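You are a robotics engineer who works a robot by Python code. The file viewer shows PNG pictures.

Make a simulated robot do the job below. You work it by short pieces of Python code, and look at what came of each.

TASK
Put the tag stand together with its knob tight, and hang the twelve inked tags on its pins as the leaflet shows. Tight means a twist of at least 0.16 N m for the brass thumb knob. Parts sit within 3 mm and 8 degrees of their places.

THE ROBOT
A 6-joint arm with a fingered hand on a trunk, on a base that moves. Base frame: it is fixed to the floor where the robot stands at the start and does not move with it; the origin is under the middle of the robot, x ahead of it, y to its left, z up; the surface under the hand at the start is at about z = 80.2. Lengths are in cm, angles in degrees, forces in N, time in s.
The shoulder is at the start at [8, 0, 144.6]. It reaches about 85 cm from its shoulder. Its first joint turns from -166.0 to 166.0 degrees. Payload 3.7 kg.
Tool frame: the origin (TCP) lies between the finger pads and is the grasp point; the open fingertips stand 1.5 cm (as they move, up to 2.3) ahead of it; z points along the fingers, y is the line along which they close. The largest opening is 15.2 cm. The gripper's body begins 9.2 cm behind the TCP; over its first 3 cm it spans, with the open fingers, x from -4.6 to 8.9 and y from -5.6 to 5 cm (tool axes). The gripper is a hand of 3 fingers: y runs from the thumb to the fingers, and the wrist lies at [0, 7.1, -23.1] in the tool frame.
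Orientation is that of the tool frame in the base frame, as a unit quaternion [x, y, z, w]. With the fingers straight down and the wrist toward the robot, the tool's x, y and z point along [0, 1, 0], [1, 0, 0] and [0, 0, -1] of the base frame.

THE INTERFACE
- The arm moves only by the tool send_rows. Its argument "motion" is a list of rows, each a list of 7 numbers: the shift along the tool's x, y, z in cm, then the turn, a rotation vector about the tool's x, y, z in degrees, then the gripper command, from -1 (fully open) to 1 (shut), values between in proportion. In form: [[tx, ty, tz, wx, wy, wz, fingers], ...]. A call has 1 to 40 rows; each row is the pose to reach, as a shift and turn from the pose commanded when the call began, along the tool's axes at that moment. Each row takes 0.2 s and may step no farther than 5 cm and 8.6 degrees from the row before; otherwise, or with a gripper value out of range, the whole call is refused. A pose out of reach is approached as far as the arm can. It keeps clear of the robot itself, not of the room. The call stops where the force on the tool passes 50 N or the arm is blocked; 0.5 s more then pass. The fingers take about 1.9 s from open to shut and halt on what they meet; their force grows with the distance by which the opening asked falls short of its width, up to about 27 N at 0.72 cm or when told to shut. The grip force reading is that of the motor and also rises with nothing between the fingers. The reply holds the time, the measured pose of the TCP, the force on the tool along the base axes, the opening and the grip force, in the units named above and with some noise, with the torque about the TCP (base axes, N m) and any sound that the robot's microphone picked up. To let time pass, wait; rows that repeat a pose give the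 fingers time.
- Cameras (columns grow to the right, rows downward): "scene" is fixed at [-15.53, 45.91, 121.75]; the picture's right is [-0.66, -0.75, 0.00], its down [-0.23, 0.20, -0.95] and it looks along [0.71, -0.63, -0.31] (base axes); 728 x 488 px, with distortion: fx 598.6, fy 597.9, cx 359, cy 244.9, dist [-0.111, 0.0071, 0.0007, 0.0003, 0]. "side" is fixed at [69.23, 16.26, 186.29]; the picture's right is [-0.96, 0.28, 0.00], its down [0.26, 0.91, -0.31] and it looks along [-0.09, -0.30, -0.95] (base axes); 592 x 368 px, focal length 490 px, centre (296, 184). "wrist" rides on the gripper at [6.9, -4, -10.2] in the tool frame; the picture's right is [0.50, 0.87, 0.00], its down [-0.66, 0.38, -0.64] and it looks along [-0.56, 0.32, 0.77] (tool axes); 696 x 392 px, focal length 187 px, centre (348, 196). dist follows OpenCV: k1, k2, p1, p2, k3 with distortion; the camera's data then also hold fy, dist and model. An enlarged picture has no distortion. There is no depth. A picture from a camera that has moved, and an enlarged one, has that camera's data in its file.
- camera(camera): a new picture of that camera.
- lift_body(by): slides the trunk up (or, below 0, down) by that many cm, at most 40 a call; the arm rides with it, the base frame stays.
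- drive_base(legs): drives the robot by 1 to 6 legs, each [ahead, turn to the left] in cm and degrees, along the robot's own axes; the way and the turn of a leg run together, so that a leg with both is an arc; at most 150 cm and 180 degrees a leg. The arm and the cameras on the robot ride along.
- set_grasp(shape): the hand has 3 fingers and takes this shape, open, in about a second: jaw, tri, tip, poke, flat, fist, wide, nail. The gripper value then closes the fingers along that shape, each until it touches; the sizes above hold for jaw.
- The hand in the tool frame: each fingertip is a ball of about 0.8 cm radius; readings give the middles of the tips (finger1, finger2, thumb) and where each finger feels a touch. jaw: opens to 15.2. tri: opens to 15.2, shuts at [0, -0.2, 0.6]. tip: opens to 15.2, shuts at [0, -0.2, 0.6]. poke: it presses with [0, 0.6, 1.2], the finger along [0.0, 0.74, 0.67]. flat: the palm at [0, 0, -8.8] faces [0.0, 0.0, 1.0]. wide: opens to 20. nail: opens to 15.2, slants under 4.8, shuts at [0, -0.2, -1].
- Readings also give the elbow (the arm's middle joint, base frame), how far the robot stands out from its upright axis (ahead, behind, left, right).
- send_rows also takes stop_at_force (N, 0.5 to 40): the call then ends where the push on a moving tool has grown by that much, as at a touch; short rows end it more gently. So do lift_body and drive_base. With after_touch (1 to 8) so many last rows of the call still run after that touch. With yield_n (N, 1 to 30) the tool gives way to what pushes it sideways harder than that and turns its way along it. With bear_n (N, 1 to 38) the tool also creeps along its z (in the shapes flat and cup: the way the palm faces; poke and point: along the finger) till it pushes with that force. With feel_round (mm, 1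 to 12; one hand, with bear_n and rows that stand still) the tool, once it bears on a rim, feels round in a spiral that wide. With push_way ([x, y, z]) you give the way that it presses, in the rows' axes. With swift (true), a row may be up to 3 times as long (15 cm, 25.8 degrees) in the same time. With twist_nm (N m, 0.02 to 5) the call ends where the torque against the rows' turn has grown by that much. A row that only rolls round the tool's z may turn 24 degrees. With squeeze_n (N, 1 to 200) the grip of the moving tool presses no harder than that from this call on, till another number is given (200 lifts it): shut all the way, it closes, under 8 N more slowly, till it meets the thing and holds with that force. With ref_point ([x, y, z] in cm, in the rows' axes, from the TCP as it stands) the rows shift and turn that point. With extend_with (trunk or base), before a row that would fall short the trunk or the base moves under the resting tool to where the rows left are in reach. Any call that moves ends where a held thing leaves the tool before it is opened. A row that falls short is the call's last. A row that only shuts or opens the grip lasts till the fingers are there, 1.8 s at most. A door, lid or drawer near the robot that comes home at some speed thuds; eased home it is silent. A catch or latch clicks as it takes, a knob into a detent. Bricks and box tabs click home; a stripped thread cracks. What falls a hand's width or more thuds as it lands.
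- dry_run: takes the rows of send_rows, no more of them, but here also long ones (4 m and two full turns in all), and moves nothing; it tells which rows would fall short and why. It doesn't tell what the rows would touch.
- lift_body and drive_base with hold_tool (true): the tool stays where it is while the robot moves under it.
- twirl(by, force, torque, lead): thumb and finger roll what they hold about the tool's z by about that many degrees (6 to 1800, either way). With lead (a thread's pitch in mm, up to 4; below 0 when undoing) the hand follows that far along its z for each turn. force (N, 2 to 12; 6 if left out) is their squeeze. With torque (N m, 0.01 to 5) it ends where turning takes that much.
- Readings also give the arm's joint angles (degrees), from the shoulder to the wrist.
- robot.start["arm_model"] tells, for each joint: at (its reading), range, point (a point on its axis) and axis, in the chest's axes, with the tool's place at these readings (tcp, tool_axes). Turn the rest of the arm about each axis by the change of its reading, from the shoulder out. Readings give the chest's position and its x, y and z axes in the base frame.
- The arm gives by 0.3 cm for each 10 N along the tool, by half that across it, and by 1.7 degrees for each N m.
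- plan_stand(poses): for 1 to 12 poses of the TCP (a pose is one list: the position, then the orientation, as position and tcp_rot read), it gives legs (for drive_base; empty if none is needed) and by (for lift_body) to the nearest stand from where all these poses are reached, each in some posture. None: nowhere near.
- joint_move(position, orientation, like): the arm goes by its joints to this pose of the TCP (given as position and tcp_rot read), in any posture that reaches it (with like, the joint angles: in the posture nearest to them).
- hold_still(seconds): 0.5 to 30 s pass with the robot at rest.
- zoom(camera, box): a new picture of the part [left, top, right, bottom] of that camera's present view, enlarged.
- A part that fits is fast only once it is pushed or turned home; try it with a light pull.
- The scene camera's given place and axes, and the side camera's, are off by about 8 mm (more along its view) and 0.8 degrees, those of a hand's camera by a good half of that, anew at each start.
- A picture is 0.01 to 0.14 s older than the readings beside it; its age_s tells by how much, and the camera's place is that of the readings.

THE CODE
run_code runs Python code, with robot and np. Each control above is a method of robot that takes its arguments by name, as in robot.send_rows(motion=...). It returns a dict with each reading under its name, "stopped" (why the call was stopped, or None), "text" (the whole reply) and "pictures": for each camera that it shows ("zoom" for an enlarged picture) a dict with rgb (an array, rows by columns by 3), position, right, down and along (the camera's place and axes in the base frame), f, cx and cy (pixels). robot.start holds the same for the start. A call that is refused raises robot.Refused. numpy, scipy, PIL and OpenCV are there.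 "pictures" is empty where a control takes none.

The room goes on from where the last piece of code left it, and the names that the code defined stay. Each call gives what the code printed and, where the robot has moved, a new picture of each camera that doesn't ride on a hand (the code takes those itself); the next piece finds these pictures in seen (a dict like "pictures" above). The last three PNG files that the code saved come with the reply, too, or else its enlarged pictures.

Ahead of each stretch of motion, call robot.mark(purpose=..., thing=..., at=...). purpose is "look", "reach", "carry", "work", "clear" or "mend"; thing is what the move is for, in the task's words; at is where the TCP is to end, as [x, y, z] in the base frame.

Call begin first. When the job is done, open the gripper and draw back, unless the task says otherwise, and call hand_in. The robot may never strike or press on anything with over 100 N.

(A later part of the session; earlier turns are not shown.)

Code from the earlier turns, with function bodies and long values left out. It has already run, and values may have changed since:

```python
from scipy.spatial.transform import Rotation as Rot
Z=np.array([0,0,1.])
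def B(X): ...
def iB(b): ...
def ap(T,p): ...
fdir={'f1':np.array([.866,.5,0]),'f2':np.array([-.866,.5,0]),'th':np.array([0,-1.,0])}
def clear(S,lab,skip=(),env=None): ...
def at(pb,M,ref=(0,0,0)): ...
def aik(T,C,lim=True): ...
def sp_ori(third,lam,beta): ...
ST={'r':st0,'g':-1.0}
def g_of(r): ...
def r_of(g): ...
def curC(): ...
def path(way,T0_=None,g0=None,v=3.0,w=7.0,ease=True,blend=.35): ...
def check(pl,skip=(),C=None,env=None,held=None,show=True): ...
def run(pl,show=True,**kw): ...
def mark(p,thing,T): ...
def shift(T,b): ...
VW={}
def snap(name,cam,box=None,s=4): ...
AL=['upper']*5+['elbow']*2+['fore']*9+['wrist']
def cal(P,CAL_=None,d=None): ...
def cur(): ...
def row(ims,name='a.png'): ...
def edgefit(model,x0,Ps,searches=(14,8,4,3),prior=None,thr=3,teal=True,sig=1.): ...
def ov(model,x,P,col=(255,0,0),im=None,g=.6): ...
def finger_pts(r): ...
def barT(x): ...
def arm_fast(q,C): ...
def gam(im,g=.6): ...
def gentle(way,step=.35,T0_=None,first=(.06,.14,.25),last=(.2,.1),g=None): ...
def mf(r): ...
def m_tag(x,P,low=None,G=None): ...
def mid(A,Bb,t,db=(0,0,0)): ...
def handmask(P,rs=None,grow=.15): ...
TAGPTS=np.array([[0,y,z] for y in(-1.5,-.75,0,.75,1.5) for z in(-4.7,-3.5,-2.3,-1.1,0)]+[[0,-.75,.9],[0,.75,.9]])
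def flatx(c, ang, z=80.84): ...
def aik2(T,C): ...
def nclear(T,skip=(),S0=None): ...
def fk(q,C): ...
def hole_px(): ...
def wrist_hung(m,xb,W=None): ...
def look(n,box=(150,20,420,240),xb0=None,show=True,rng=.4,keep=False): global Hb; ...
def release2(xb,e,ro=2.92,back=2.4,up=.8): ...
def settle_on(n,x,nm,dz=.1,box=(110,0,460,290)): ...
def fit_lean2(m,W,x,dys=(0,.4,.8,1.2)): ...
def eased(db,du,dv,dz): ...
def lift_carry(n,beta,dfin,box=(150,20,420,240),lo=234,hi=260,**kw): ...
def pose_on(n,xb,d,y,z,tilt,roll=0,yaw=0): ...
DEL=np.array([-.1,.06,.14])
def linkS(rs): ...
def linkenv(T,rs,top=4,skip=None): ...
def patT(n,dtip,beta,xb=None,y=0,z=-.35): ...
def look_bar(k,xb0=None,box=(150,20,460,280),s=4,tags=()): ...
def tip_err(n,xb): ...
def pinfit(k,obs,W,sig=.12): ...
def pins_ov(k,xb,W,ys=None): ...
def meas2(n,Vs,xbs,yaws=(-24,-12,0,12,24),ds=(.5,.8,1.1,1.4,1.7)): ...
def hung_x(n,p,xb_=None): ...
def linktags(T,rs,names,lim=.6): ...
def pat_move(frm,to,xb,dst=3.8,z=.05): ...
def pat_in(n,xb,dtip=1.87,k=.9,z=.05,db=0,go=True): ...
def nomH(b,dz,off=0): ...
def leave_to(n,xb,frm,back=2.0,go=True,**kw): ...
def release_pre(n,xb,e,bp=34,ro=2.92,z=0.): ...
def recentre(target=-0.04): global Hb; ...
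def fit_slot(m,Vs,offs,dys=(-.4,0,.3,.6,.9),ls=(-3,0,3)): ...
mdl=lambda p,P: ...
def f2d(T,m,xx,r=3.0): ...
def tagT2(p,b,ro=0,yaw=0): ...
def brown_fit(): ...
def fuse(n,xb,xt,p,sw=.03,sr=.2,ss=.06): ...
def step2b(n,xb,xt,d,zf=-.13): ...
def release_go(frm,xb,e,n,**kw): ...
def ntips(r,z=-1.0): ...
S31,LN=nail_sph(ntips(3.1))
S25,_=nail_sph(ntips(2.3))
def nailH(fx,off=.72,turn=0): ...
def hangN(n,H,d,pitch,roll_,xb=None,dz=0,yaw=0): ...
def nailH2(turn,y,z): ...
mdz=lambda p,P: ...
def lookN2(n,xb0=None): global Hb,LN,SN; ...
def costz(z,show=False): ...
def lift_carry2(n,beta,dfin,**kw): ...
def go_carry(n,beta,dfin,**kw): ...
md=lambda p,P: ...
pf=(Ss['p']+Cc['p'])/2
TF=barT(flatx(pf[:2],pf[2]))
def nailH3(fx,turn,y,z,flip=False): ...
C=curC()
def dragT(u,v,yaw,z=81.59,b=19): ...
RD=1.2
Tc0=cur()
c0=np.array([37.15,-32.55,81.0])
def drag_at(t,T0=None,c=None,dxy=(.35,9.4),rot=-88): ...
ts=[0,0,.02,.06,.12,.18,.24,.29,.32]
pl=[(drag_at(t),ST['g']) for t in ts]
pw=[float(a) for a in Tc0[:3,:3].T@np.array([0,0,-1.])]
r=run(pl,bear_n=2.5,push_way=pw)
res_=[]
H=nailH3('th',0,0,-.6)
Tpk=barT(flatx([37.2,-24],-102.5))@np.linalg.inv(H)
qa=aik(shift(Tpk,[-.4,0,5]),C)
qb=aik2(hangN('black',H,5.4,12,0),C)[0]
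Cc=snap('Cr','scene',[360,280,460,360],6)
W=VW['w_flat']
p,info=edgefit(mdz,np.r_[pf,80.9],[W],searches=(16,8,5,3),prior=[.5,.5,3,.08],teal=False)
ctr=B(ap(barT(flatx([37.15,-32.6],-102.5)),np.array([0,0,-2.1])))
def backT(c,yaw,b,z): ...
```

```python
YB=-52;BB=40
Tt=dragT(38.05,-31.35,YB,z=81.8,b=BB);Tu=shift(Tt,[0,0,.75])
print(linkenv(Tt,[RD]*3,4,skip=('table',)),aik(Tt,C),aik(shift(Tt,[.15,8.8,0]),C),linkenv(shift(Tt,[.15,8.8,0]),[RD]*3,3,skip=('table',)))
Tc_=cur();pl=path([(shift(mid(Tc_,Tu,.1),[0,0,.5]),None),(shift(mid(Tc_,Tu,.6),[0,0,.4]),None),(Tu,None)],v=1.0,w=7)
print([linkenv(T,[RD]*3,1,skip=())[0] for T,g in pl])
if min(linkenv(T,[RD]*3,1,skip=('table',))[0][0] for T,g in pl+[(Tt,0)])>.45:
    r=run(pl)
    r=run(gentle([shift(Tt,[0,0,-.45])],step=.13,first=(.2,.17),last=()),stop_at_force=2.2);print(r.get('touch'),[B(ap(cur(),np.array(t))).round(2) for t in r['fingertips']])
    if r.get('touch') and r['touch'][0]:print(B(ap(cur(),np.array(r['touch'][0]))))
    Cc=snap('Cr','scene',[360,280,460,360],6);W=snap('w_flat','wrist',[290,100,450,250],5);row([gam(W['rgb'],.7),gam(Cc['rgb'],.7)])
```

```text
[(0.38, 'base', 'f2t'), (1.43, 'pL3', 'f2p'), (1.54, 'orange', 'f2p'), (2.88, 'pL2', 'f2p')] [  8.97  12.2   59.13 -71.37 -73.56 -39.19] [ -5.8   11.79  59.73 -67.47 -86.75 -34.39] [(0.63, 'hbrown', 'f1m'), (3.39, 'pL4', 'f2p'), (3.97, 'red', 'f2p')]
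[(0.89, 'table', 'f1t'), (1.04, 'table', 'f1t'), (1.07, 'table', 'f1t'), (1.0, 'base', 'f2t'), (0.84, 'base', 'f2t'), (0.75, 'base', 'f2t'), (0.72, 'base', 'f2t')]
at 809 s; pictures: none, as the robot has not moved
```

```python
YB=-56
Tt=dragT(37.85,-31.25,YB,z=81.8,b=BB);Tu=shift(Tt,[0,0,.75])
print(linkenv(Tt,[RD]*3,4,skip=('table',)),aik(Tt,C),aik(shift(Tt,[.15,8.4,0]),C),linkenv(shift(Tt,[.15,8.4,0]),[RD]*3,3,skip=('table',)))
Tc_=cur();pl=path([(shift(mid(Tc_,Tu,.1),[0,0,.5]),None),(shift(mid(Tc_,Tu,.6),[0,0,.4]),None),(Tu,None)],v=1.0,w=7)
if min(linkenv(T,[RD]*3,1,skip=('table',))[0][0] for T,g in pl+[(Tt,0)])>.5:
    r=run(pl)
    r=run(gentle([shift(Tt,[0,0,-.45])],step=.13,first=(.2,.17),last=()),stop_at_force=2.2);print(r.get('touch'),[B(ap(cur(),np.array(t))).round(2) for t in r['fingertips']])
    if r.get('touch') and r['touch'][0]:print(B(ap(cur(),np.array(r['touch'][0]))))
    Cc=snap('Cr','scene',[360,280,460,360],6);W=snap('w_flat','wrist',[290,100,450,250],5);row([gam(W['rgb'],.7),gam(Cc['rgb'],.7)])
```

```text
[(0.56, 'base', 'f2t'), (1.47, 'pL3', 'f2p'), (1.53, 'orange', 'f2p'), (2.75, 'pL2', 'f2p')] [  7.97  14.19  56.19 -70.36 -77.71 -36.67] [ -5.74  13.94  56.57 -66.27 -89.77 -32.  ] [(0.66, 'hbrown', 'f1m'), (2.99, 'pL4', 'f2p'), (3.75, 'red', 'f2p')]
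t 810.8 B [ 38.19 -31.67  83.66] F [-0.39  0.1   0.8 ] open 0.79 gf 0.0 q [8.2, 13.0, 0.0, 59.4, -70.3, -77.8, -39.0] zc 142.67 ["joints allow a turn about the tool's z of: [240.0, -100.0]", 'stops so far: 1']
t 812.1 B [ 38.07 -31.79  83.35] F [-0.5   0.45  0.2 ] open 0.71 gf 0.0 q [8.1, 13.6, 0.0, 57.9, -70.3, -78.0, -38.1] zc 142.67 ['touch: [[2.97, 1.77, -0.14], -, -]', "joints allow a turn about the tool's z of: [240.0, -100.0]", 'stops so far: 1', "stopped in row 4: the force on the tool changed by as much as was asked; the commanded pose now lies on the row's line, as far along as the tool got"]
[[2.97, 1.77, -0.14], None, None] [array([ 37.75, -31.31,  82.12]), array([ 39.43, -31.86,  83.29]), array([ 37.67, -33.01,  83.34])]
[ 36.53 -29.42  81.26]
at 812 s; pictures: scene, side, a.png
```

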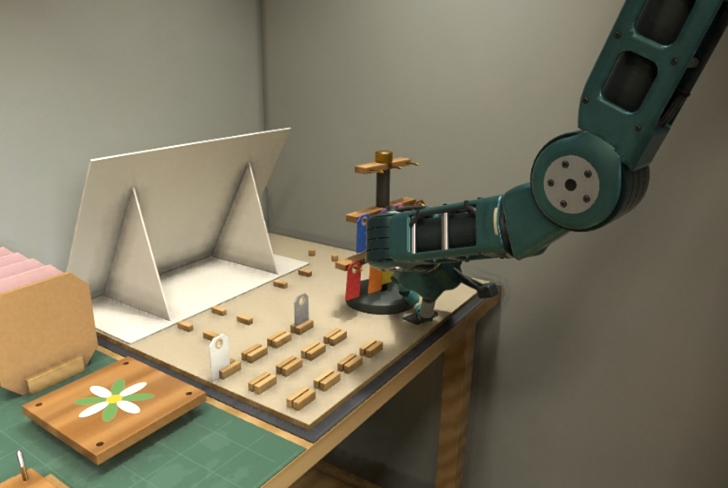

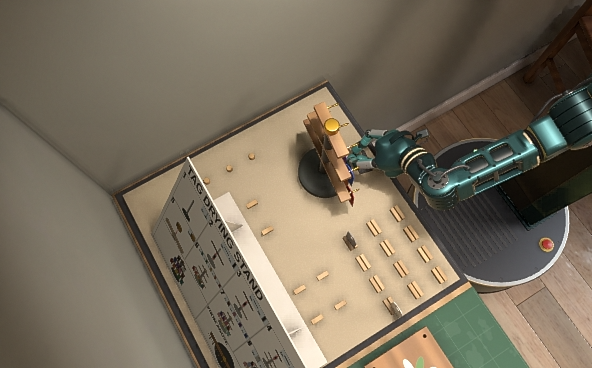

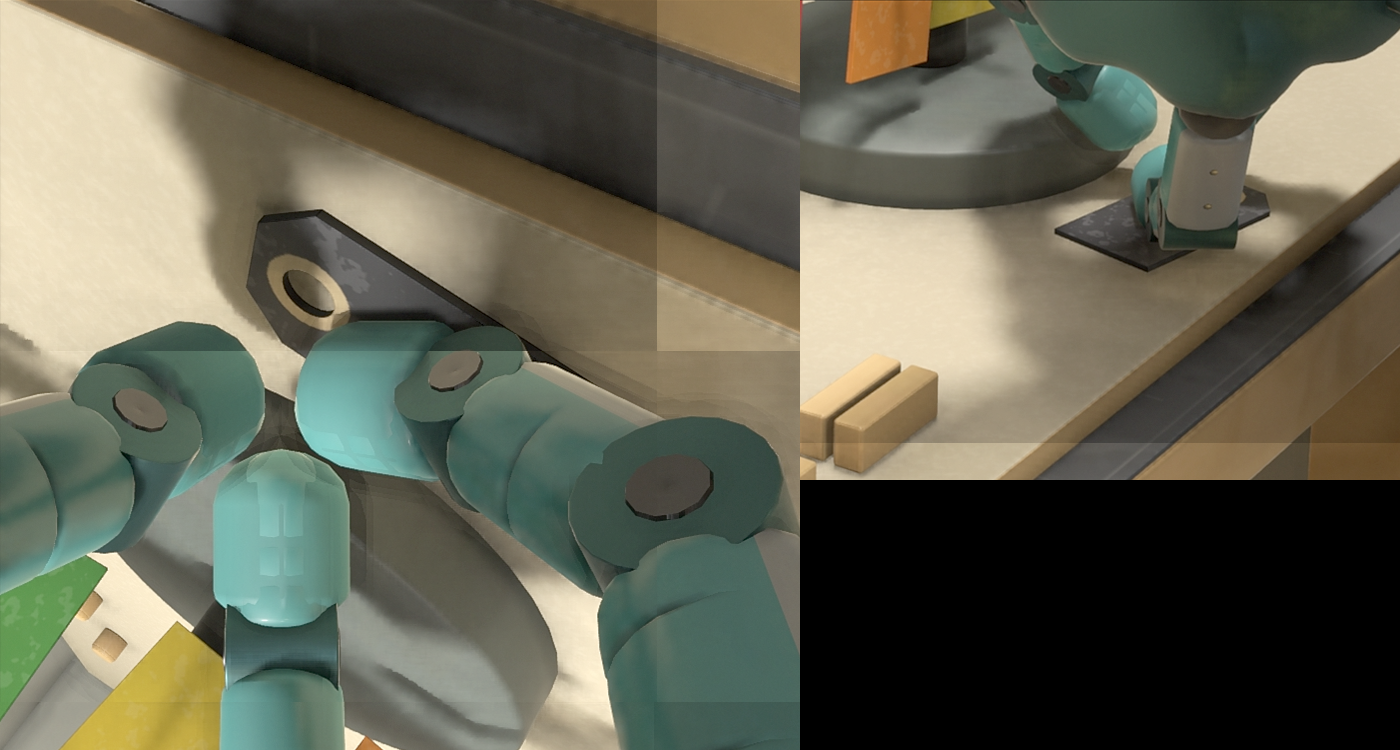

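```python
Tc0=cur();pw=[float(a) for a in Tc0[:3,:3].T@np.array([0,0,-1.])]
pl=[(shift(Tc0,[.03*s_,s_,0]),ST['g']) for s_ in(0,0,.15,.5,1.1,1.7,2.2,2.5)]
r=run(pl,bear_n=2.5,push_way=pw);print(r.get('touch'),[B(ap(cur(),np.array(t))).round(2) for t in r['fingertips']])
Cc=snap('Cr','scene',[360,280,460,360],6);W=snap('w_flat','wrist',[290,100,450,250],5);row([gam(W['rgb'],.7),gam(Cc['rgb'],.7)])
```

```text
t 814.1 B [ 38.23 -29.21  83.26] F [ 0.49 -0.86  2.3 ] open 0.8 gf 0.0 q [4.2, 13.2, 0.0, 58.3, -69.3, -81.5, -36.7] zc 142.67 ['touch: [[2.16, 1.33, 0.61], -, -]', "joints allow a turn about the tool's z of: [230.0, -100.0]", 'stops so far: 1']
[[2.16, 1.33, 0.61], None, None] [array([ 37.88, -28.7 ,  82.04]), array([ 39.62, -29.33,  83.13]), array([ 37.86, -30.48,  83.18])]
at 814 s; pictures: scene, side, a.png
```

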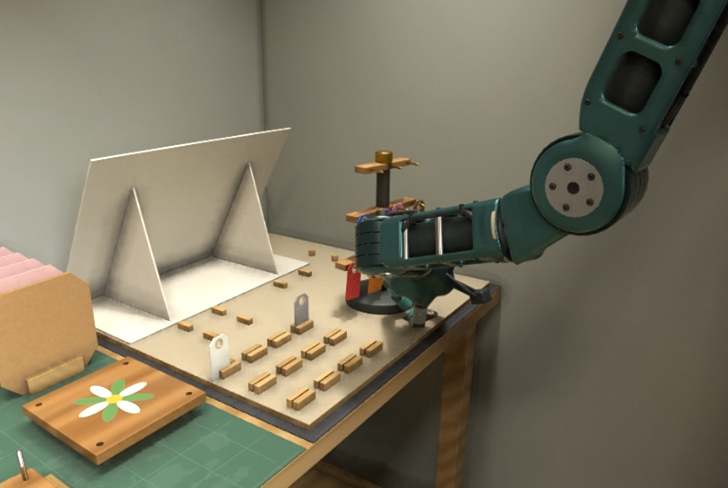

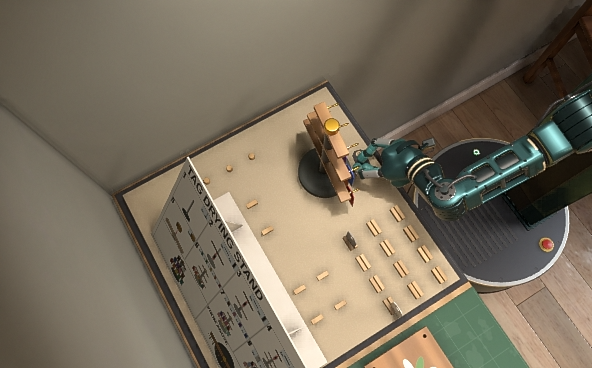

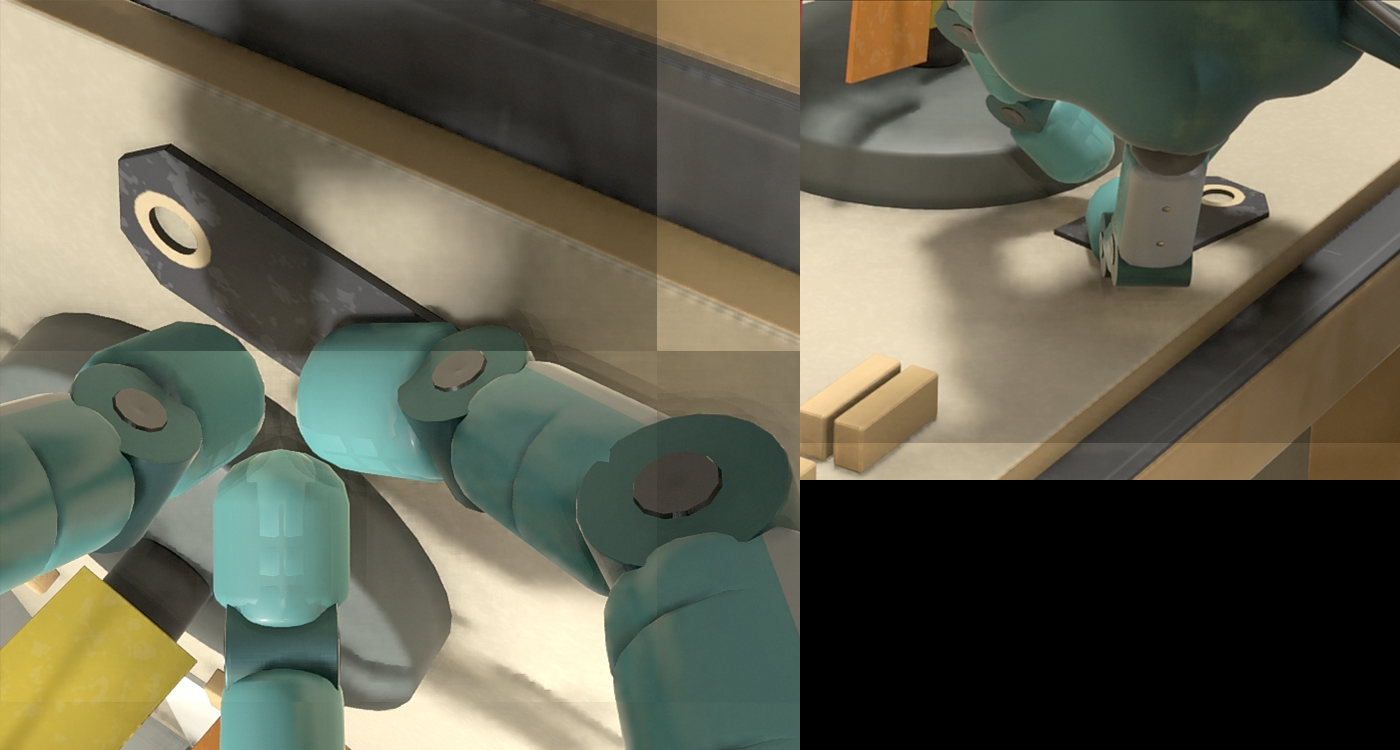

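```python
RV=1.5;TFb=barT(flatx([37.15,-32.6],-102.5))
def vT(hole,az,lean=5.5,back=0.,z=0.):
    # f2 ahead over the tag, f1 and thumb cup the bevels; rear nails on the board
    hd=np.array([np.cos(np.radians(az)),np.sin(np.radians(az)),0]);R0=sp_ori('f2',az+180,0)
    ax=iB(np.cross(Z,hd))-iB(np.zeros(3));R1=Rot.from_rotvec(ax*np.radians(lean)).as_matrix()@R0
    nb=-fdir['f2']*(RV-.16)*.5+[0,0,1.62]
    return at(np.r_[np.array(hole)+hd[:2]*(.16+(RV-.16)*.5+back),80.9+z],R1,nb)
for az in(-102.5,-108,-114):
    print(az)
    for t in(0,.5,1):
        T=vT([37.15+.2*t,-32.6+8.6*t],az,back=.5*(t==0));q=aik(T,C,lim=False);S,sc=arm_fast(q,C)
        print('  ',q.round(),linkenv(T,[RV]*3,4,skip=('table',)),clear(S,AL)[0],[B(ap(T,e*(RV-.16)+[0,0,1.62])).round(2) for e in fdir.values()] if t==0 else '')
```

```text
-102.5
   [  34.   18.   68.   -2.  -48. -170.] [(1.09, 'pL1', 'thp'), (1.34, 'base', 'thm'), (1.63, 'green', 'thp'), (2.01, 'brown', 'palm')] (7.42, 'pS1', 'wrist') [array([ 35.73, -33.65,  80.9 ]), array([ 37.3 , -31.95,  81.09]), array([ 38.  , -34.15,  80.9 ])]
   [  27.   13.   75.   -6.  -51. -162.] [(0.82, 'base', 'thm'), (1.52, 'pL2', 'thp'), (2.33, 'pM2', 'body'), (2.7, 'yellow', 'thp')] (8.04, 'pS2', 'wrist') 
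   [  21.   10.   79.  -11.  -53. -154.] [(2.01, 'pL3', 'thp'), (2.16, 'orange', 'thp'), (2.42, 'base', 'thm'), (2.68, 'pM3', 'body')] (9.17, 'pS2', 'wrist') 
-108
   [  33.   18.   68.   -7.  -49. -161.] [(1.5, 'pL1', 'thp'), (1.67, 'base', 'thm'), (2.03, 'green', 'thp'), (2.24, 'pM1', 'body')] (7.31, 'pS1', 'wrist') [array([ 35.64, -33.51,  80.9 ]), array([ 37.36, -31.96,  81.09]), array([ 37.84, -34.22,  80.9 ])]
   [  27.   13.   75.  -11.  -52. -153.] [(1.0, 'base', 'thm'), (1.85, 'pL2', 'thp'), (2.47, 'pM2', 'body'), (2.91, 'purple', 'palm')] (7.89, 'pS2', 'wrist') 
   [  20.   10.   79.  -15.  -55. -146.] [(2.35, 'pL3', 'thp'), (2.48, 'base', 'thm'), (2.52, 'orange', 'thp'), (2.82, 'pM3', 'body')] (9.2, 'pS2', 'wrist') 
-114
   [  32.   17.   69.  -12.  -50. -152.] [(2.0, 'pL1', 'thp'), (2.04, 'base', 'thm'), (2.44, 'pM1', 'body'), (2.51, 'green', 'thp')] (7.14, 'pS1', 'wrist') [array([ 35.55, -33.34,  80.9 ]), array([ 37.42, -31.99,  81.09]), array([ 37.67, -34.29,  80.9 ])]
   [  26.   13.   75.  -16.  -54. -145.] [(1.24, 'base', 'thm'), (2.27, 'pL2', 'thp'), (2.62, 'pM2', 'body'), (3.13, 'purple', 'palm')] (7.68, 'pS2', 'wrist') 
   [  19.   10.   79.  -20.  -57. -138.] [(2.6, 'base', 'thm'), (2.78, 'pL3', 'thp'), (2.95, 'hbrown', 'f2m'), (2.95, 'orange', 'thp')] (9.19, 'pS2', 'wrist')
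at 814 s; pictures: none, as the robot has not moved
```

```python
AZV=-107;Tv=vT([37.15,-32.6],AZV,back=.55);Tu=shift(Tv,[0,0,1.3]);Tc_=cur()
pl=path([(shift(mid(Tc_,Tu,.05),[-.2,0,1.0]),g_of(RV)),(shift(mid(Tc_,Tu,.5),[-.3,0,1.4]),g_of(RV)),(Tu,g_of(RV))],v=1.2,w=7.5);pl+=[pl[-1]]
o,bad=check(pl);w=[linkenv(T,[r_of(g)]*3,1,skip=('table',))[0] for T,g in pl];print(min(w),min(linkenv(T,[r_of(g)]*3,1,skip=())[0] for T,g in pl[1:]))
if not bad and min(w)[0]>.6:
    mark('mend','black tag',Tv);r=run(pl);print(r['fingertips'])
    W=snap('w_flat','wrist',[290,100,450,250],6);handmask(W,grow=0);W['tc']=ap(np.linalg.inv(TF),cal(W)['position'])
    p,info=edgefit(mdz,np.r_[37.15,-32.6,-102.5,80.85],[W],searches=(16,8,5,3),prior=[.5,.5,3,.04],teal=False);print(p,info)
    Cc=snap('Cr','scene',[370,275,470,350],6);row([ov(mdz,p,W,g=.7),gam(Cc['rgb'],.7)])
```

```text
rows 14 unreach [] clear [(0.35, 'table', 'f1', 0), (1.18, 'base', 'f2', 0), (1.33, 'pL1', 'th', 12), (1.33, 'table', 'th', 12), (1.69, 'pL3', 'f2', 1)]
  qmin [   5.    5.   63.  -69.  -80. -163.] qmax [ 33.  17.  83.  -5. -49. -41.] maxstep [ 3.  3.  6.  8.  6. 13.]
(1.15, 'pL1', 'thp') (1.15, 'pL1', 'thp')
t 817.0 B [ 36.81 -33.5   83.86] F [ 0.38 -0.52 -0.4 ] open 1.33 gf 0.1 q [33.3, 17.1, 0.0, 72.1, -5.5, -52.0, -163.2] zc 142.67 ["joints allow a turn about the tool's z of: [100.0, 0.0]", 'stops so far: 1']
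[[1.39, 0.83, 0.64], [-1.39, 0.74, 0.55], [0.01, -1.49, 0.63]]
[  37.07  -32.68 -102.27   80.96] (32, 37, 0.41)
at 817 s; pictures: scene, side, a.png
```

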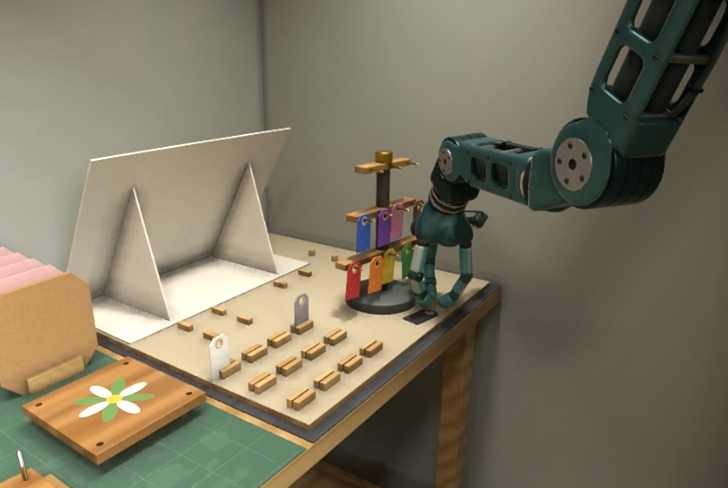

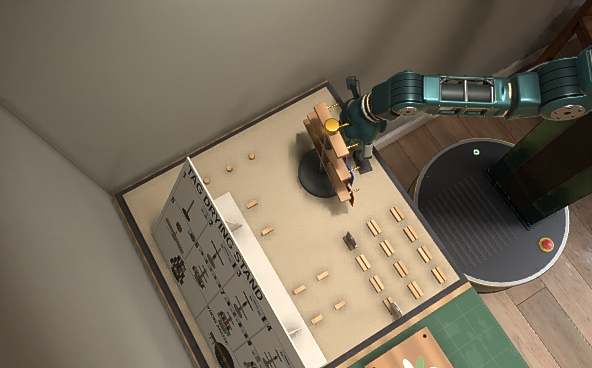

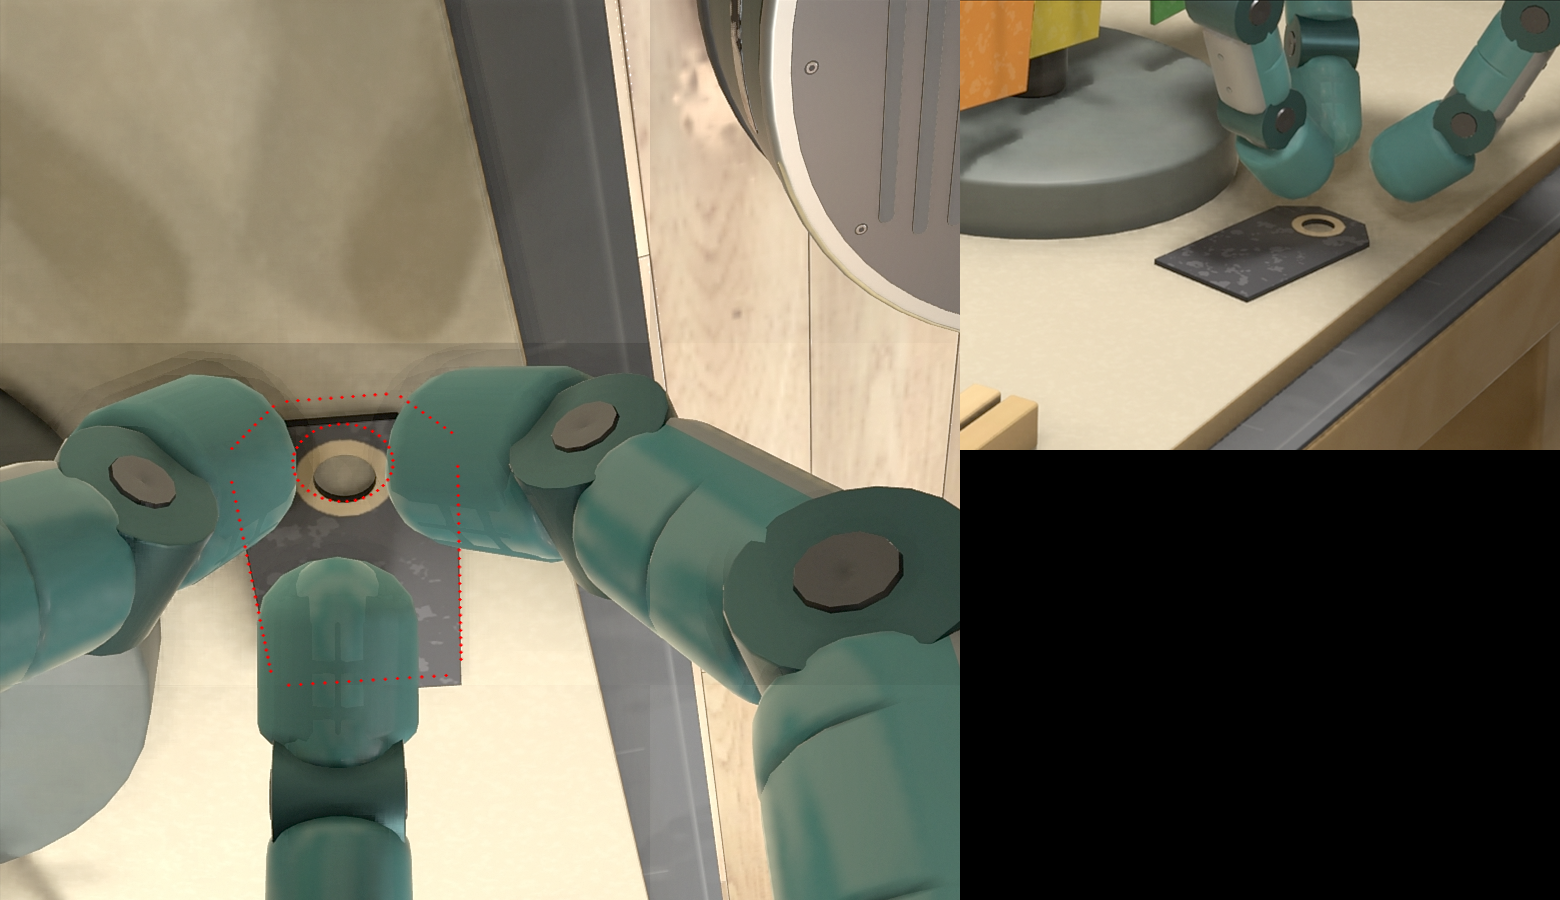

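```python
Tc_=cur();r=run(gentle([shift(Tc_,[0,0,-1.9])],step=.14,first=(.2,.35,.25),last=()),stop_at_force=2.2);print(r.get('touch'))
if r['stopped']:
    Tc0=cur();pw=[float(a) for a in Tc0[:3,:3].T@np.array([0,0,-1.])];hd=np.array([.29,.957,0])
    pts=[np.zeros(3)]*3+[hd*.2,hd*.5,hd*.85]+[hd*.85+np.array([0,s_,0]) for s_ in(.45,.95,1.5,2.,2.3)]
    r=run([(shift(Tc0,p_),ST['g']) for p_ in pts],bear_n=3,push_way=pw);print(r.get('touch'),[B(ap(cur(),np.array(t))).round(2) for t in r['fingertips']])
Cc=snap('Cr','scene',[360,280,460,360],6);W=snap('w_flat','wrist',[290,100,450,250],5);row([gam(W['rgb'],.7),gam(Cc['rgb'],.7)])
```

```text
t 819.1 B [ 36.83 -33.61  82.67] F [-0.37 -0.21  0.2 ] open 1.43 gf 0.0 q [33.3, 17.5, 0.0, 68.9, -5.8, -49.3, -162.7] zc 142.67 ['touch: [-, -, [0.51, -1.72, 1.66]]', "joints allow a turn about the tool's z of: [90.0, 0.0]", 'stops so far: 1', "stopped in row 8: the force on the tool changed by as much as was asked; the commanded pose now lies on the row's line, as far along as the tool got"]
[None, None, [0.51, -1.72, 1.66]]
t 821.8 B [ 37.09 -30.6   82.82] F [-0.21 -0.77  2.7 ] open 1.46 gf 0.0 q [29.3, 14.7, 0.0, 73.1, -8.9, -50.9, -157.7] zc 142.67 ['touch: [-, -, [0.55, -1.65, 1.59]]', "joints allow a turn about the tool's z of: [100.0, -10.0]", 'stops so far: 1']
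[None, None, [0.55, -1.65, 1.59]] [array([ 35.53, -30.81,  82.15]), array([ 37.51, -29.04,  82.4 ]), array([ 38.08, -31.58,  82.11])]
at 822 s; pictures: scene, side, a.png
```

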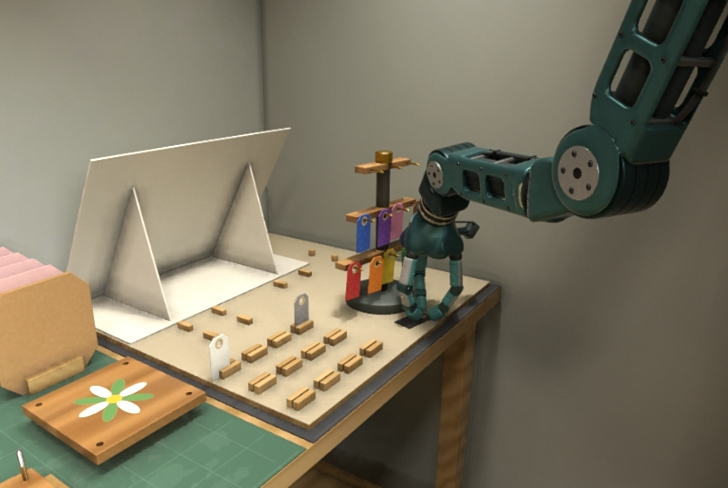

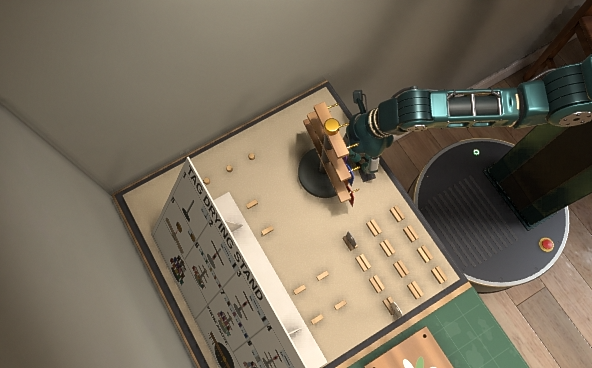

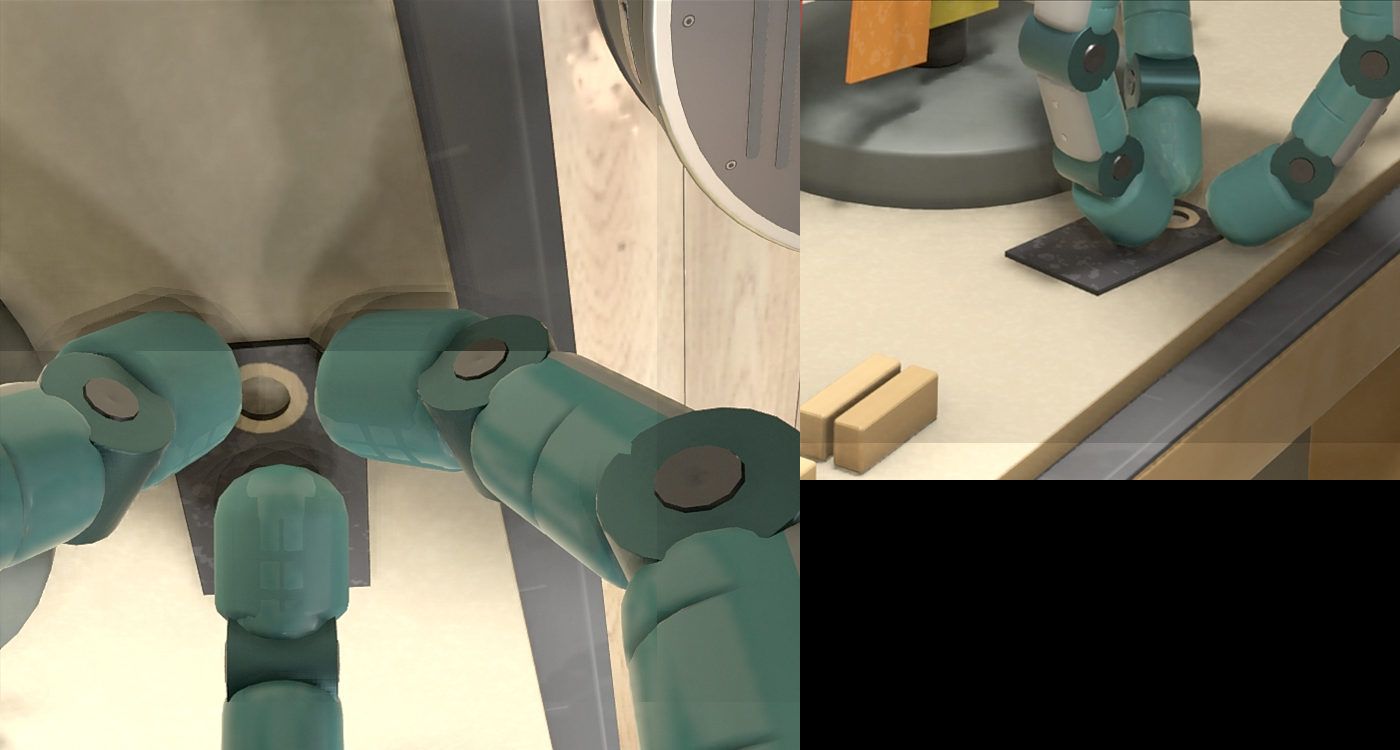

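```python
def flat_fit(p0,box=(360,280,460,360)):
    Cc=snap('Cr','scene',list(box),6);Cc['tc']=ap(np.linalg.inv(barT(flatx(p0[:2],p0[2]))),cal(Cc)['position'])
    md=lambda p,P:m_tag(flatx(p[:2],p[2]),P)
    p,info=max([edgefit(md,np.array(p0)+[du,dv,da],[Cc],searches=(10,6,3),prior=[.5,.5,5],teal=False) for du in(-.3,0,.3) for dv in(-.4,0,.4) for da in(-5,5)],key=lambda a:a[1][0]);print(p,info);return p,ov(md,p,Cc,g=.7)
p,im=flat_fit([37.4,-30.2,-107]);Tc0=cur();pw=[float(a) for a in Tc0[:3,:3].T@np.array([0,0,-1.])]
c=np.r_[p[:2],81.];dxy=(37.35-p[0],-24.1-p[1]);print(dxy)
ts=[.03,.09,.18,.29,.41,.53,.65,.77,.88,.96,1.]
pl=[(drag_at(t,Tc0,c,dxy,6),ST['g']) for t in ts];print(min(linkenv(T,[RV]*3,1,skip=('table',))[0] for T,g in pl),aik(pl[-1][0],C))
if abs(dxy[0])<.6 and 5<dxy[1]<7:
    mark('mend','black tag',pl[-1][0]);r=run(pl,bear_n=3,push_way=pw);print(r.get('touch'))
    p,im2=flat_fit([37.35,-24.1,-104],(340,285,440,365));W=snap('w_flat','wrist',[290,100,450,250],4);row([im,im2,gam(W['rgb'],.7)])
```

```text
[  37.61  -30.79 -102.73] (82, 84, 0.51)
(np.float64(-0.2615116079293003), np.float64(6.68947796985049))
(1.07, 'base', 'thm') [  21.28    8.76   81.43   -9.97  -53.79 -155.72]
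t 824.4 B [ 36.74 -23.91  82.71] F [ 0.98 -0.58  2.7 ] open 1.4 gf 0.0 q [21.2, 8.9, 0.0, 81.2, -9.9, -53.8, -156.0] zc 142.7 ['touch: [-, -, [0.48, -1.67, 1.58]]', "joints allow a turn about the tool's z of: [140.0, -10.0]", 'stops so far: 1']
[None, None, [0.48, -1.67, 1.58]]
[  37.22  -23.75 -101.05] (38, 45, 0.74)
at 824 s; pictures: scene, side, a.png
```

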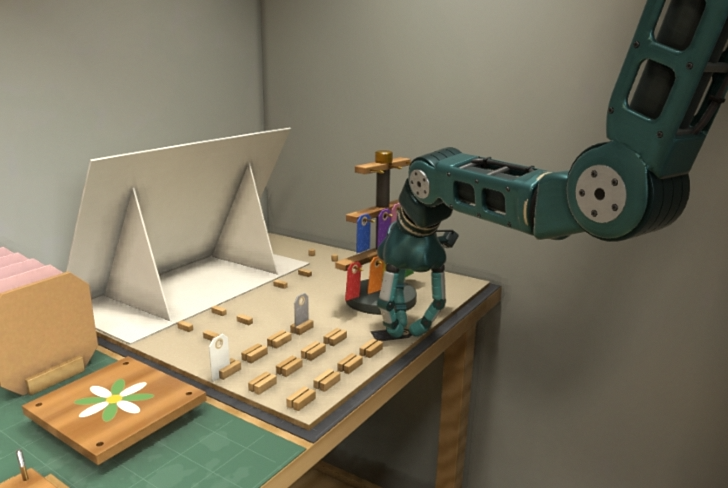

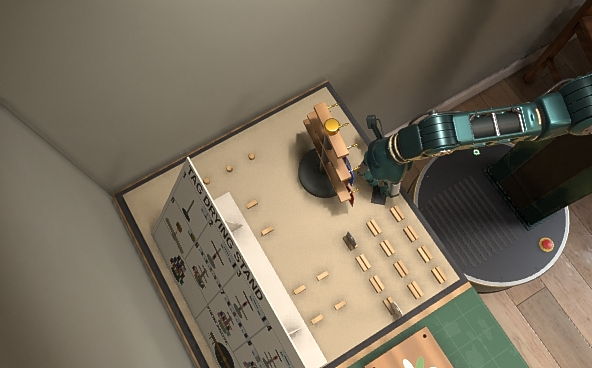

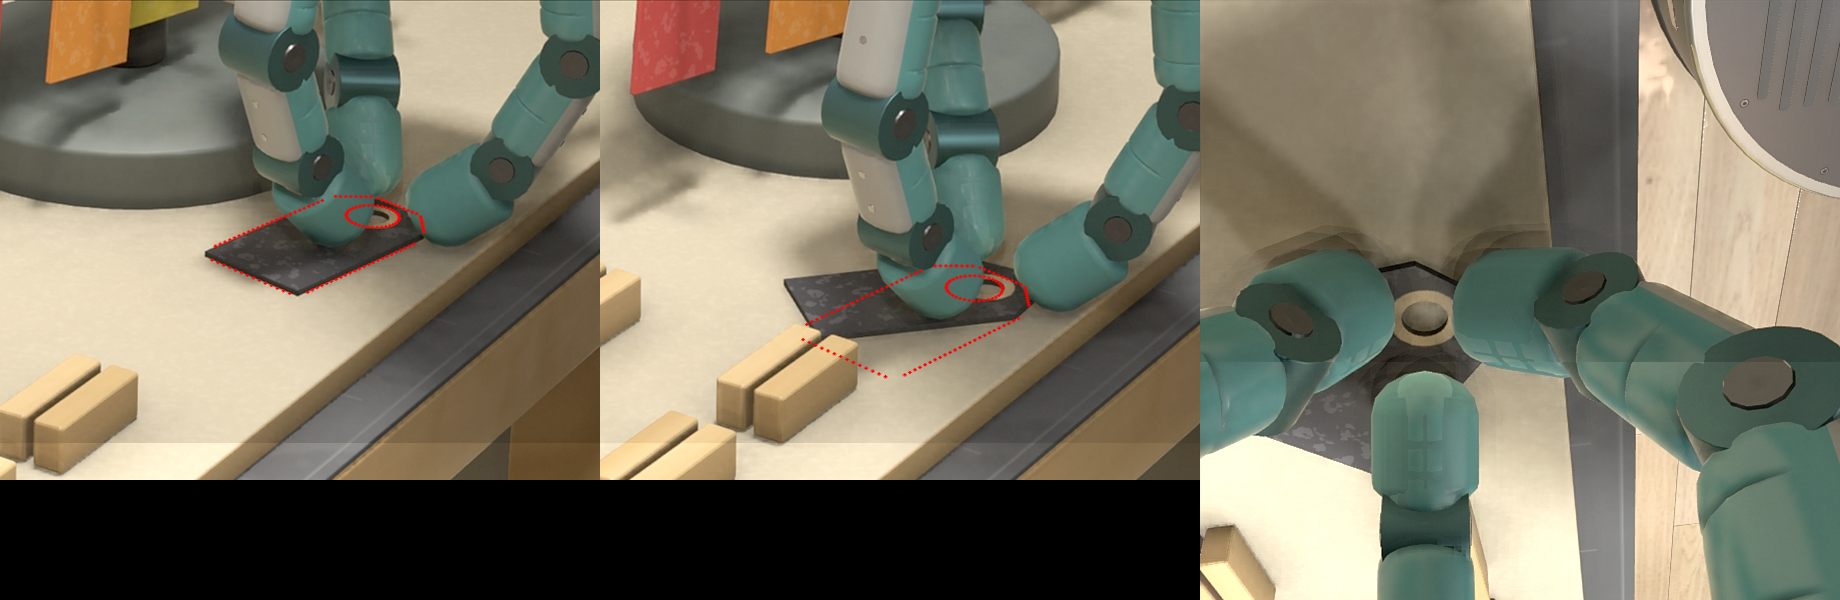

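```python
import inspect, linecache
ks=sorted([k for k in linecache.cache if k.startswith('code')],key=lambda s:int(s[4:]) if s[4:].isdigit() else 0)
p,im=flat_fit([37.1,-23.8,-138],(340,285,440,365))
W=snap('w_flat','wrist',[270,80,470,270],4);Sd=snap('sd','side',[330,130,450,250],6)
row([im,gam(W['rgb'],.7)])
```

```text
[  37.02  -24.   -132.51] (85, 87, 0.44)
at 824 s; pictures: a.png
```

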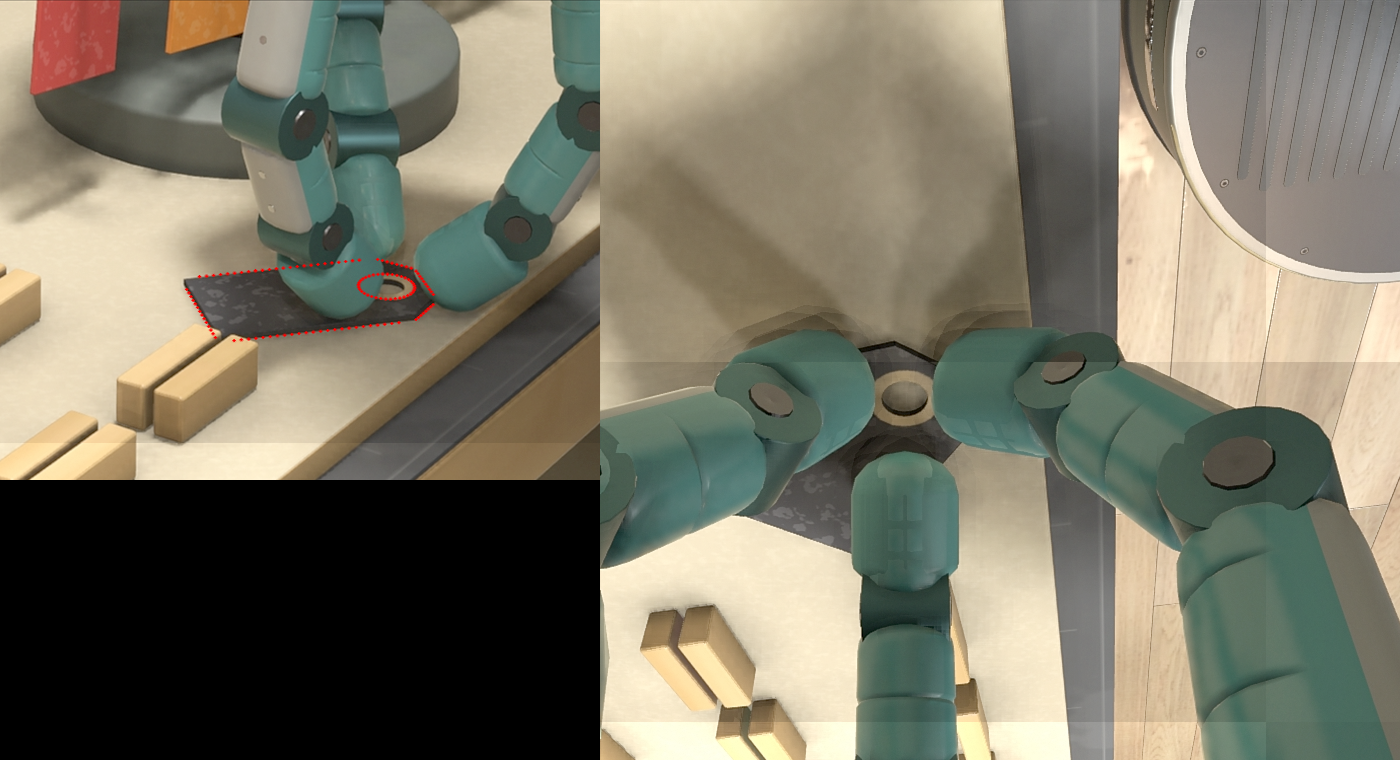

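```python
C=curC();TF=barT(flatx(p[:2],p[2]));pB=p.copy()
print(finger_pts(2.0).round(2))
for fx in('th','f1','f2'):
    H=nailH3(fx,0,0,-.6)
    for pit in(8,12,20):
        T2=hangN('black',H,.6,pit,0);T1=hangN('black',H,5.4,pit,0);qs=aik2(T1,C)
        a=[(clear(arm_fast(q,C)[0],AL)[0],round(arm_fast(q,C)[1],1)) for q in qs]
        print(fx,pit,qs,a,nclear(T2,(),S25)[:3],nclear(T2,(),S31)[:1])
outs=[]
for fx,azs in(('th',(-112,-105,-98,-91,-84)),('f1',(185,178,171,164,157,150))):
  H=nailH3(fx,0,0,-.75)
  for az in azs:
    best=[]
    for u in(36.6,37.,37.4,37.8):
      for v in(-25,-24.4,-23.8,-23.2,-22.6,-22):
        TFx=barT(flatx([u,v],az));T=TFx@np.linalg.inv(H);qs=aik2(T,C)
        if not qs:continue
        S,sc=arm_fast(qs[0],C);cl=(nclear(T,('table',),S31)+clear(S,AL));cl.sort()
        P=np.c_[ap(TFx,TAGPTS),np.full(len(TAGPTS),.1)];ct=clear(P,['t']*len(P),('table',))[0]
        umin=min(B(ap(T,t))[0] for t in ntips(3.1))
        if umin>34.6 and ct[0]>.4:best.append((cl[0],u,v,qs[0],ct[:2],round(umin,1)))
    best.sort(key=lambda a:-a[0][0]);print(fx,az,best[:1])
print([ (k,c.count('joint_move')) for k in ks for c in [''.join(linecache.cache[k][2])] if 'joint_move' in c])
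```

```text
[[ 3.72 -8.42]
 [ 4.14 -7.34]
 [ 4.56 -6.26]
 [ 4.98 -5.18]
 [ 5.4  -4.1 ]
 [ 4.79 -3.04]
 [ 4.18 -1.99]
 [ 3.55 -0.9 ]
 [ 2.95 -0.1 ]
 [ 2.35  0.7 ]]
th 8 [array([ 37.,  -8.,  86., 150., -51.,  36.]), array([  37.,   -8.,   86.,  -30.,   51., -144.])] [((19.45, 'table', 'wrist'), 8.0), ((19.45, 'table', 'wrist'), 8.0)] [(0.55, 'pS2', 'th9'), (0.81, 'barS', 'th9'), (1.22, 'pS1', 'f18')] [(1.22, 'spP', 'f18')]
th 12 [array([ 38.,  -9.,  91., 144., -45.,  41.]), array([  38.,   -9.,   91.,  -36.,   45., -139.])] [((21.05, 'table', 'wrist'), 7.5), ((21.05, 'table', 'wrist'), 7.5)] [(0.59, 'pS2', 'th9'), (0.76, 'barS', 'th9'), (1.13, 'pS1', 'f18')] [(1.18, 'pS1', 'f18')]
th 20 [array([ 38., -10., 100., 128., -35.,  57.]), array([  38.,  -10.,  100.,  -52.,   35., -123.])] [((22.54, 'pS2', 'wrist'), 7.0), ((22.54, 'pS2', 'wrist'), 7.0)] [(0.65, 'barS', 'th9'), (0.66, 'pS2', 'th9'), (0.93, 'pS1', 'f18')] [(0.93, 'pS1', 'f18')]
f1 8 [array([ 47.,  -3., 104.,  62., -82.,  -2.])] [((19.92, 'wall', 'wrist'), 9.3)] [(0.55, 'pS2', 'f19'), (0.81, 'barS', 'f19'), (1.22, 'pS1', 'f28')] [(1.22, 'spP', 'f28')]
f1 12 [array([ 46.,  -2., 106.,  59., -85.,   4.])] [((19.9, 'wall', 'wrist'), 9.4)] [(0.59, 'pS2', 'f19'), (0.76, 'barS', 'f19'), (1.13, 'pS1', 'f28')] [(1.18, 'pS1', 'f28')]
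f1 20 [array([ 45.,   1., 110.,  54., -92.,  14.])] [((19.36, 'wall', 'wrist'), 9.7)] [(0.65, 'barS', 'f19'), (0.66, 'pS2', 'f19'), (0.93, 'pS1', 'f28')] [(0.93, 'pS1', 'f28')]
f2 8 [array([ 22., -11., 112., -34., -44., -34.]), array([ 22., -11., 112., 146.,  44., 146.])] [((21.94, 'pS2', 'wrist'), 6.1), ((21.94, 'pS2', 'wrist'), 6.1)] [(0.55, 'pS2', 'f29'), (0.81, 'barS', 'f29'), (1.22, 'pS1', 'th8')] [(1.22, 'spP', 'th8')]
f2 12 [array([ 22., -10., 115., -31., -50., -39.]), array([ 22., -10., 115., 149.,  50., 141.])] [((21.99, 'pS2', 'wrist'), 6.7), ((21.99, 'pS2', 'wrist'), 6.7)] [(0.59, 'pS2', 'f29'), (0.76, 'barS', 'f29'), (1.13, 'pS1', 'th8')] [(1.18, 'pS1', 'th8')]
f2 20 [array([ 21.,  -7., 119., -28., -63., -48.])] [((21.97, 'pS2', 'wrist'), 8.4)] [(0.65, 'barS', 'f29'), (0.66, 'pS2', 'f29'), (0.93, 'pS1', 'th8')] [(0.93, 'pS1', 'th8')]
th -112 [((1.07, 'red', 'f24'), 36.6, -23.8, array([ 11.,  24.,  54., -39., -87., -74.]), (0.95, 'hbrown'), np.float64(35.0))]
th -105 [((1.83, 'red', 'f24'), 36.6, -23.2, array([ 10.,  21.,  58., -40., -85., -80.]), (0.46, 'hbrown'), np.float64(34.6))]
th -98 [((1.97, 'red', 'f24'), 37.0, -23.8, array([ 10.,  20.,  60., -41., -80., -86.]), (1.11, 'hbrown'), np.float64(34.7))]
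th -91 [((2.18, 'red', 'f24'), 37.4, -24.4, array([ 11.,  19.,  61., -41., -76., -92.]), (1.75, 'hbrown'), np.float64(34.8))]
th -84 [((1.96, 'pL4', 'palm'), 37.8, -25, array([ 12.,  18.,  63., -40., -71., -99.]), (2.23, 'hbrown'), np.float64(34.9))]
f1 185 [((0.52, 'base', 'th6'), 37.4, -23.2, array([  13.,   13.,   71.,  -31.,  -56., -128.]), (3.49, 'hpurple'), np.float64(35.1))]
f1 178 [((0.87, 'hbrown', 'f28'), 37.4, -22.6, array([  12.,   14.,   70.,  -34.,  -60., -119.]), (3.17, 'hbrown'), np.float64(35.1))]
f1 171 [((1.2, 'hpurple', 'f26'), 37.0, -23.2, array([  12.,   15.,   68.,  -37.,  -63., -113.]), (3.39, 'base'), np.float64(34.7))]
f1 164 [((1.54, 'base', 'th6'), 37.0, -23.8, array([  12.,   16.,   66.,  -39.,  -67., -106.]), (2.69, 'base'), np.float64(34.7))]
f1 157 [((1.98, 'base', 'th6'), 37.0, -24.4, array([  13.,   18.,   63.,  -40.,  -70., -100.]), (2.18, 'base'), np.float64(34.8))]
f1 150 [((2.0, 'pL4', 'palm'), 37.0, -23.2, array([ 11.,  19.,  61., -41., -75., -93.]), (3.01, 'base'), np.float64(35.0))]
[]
at 824 s; pictures: none, as the robot has not moved
```

```python
W=VW['w_flat'];handmask(W,grow=0);W['tc']=ap(np.linalg.inv(TF),cal(W)['position'])
pw_,info=edgefit(mdz,np.r_[pB,80.85],[W],searches=(16,8,5,3),prior=[.5,.5,3,.04],teal=False);print(pw_,info)
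row([ov(mdz,pw_,W,g=.7)])
print(ST['r']['fingertips'],[B(ap(cur(),np.array(t))).round(2) for t in ST['r']['fingertips']])
TF=barT(flatx(pw_[:2],pw_[2]))
def clampT(TF,turn,y,z,zt=82.55):
    T=TF@np.linalg.inv(nailH3('f1',turn,y,z));T[2,3]=zt;return T
def blades(T,TF,r):
    o=[]
    for e in fdir.values():
        s=np.cross(e,[0,0,1.]);o.append([ap(np.linalg.inv(TF)@T,e*(r-.16)+s*k*.5+[0,0,1.62]+DEL*[1,1,0])[1:].round(2) for k in(-1,1)])
    return o
for turn,y in((-10,.15),(-13,.25),(-13,-.25),(-16,.3)):
    T=clampT(TF,turn,y,-1.0);print(turn,y,aik(T,C,lim=False).round(),linkenv(T,[2.95]*3,3,skip=('table',)),blades(T,TF,2.95))
```

```text
[  36.9   -24.05 -138.87   81.3 ] (23, 33, 0.77)
[[1.28, 0.77, 0.58], [-1.39, 0.74, 0.55], [-0.07, -1.52, 0.63]] [array([ 35.38, -24.07,  82.2 ]), array([ 37.16, -22.08,  82.44]), array([ 38.  , -24.55,  82.15])]
-10 0.15 [  19.    9.   80.   -8.  -50. -168.] [(0.6, 'orange', 'thp'), (0.9, 'hbrown', 'f2m'), (1.31, 'pL3', 'thp')] [[array([-0.92,  1.59]), array([0.07, 1.76])], [array([-1.76, -3.25]), array([-2.4 , -2.48])], [array([ 2.85, -1.56]), array([ 2.51, -2.5 ])]]
-13 0.25 [  18.    9.   80.  -11.  -50. -163.] [(0.63, 'orange', 'thp'), (0.95, 'hbrown', 'f2m'), (1.14, 'pL3', 'thp')] [[array([-0.95,  1.53]), array([0.02, 1.75])], [array([-1.54, -3.35]), array([-2.22, -2.62])], [array([ 2.98, -1.42]), array([ 2.69, -2.37])]]
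-13 -0.25 [  18.    9.   81.  -11.  -50. -163.] [(0.72, 'hbrown', 'f2m'), (1.01, 'orange', 'thp'), (1.6, 'pL3', 'thp')] [[array([-1.45,  1.53]), array([-0.48,  1.75])], [array([-2.04, -3.35]), array([-2.72, -2.62])], [array([ 2.48, -1.42]), array([ 2.19, -2.37])]]
-16 0.3 [  18.   10.   79.  -14.  -51. -159.] [(0.72, 'orange', 'thp'), (0.98, 'hbrown', 'f2m'), (1.06, 'pL3', 'thp')] [[array([-1.03,  1.46]), array([-0.07,  1.74])], [array([-1.36, -3.44]), array([-2.08, -2.74])], [array([ 3.05, -1.27]), array([ 2.8 , -2.24])]]
at 824 s; pictures: a.png
```

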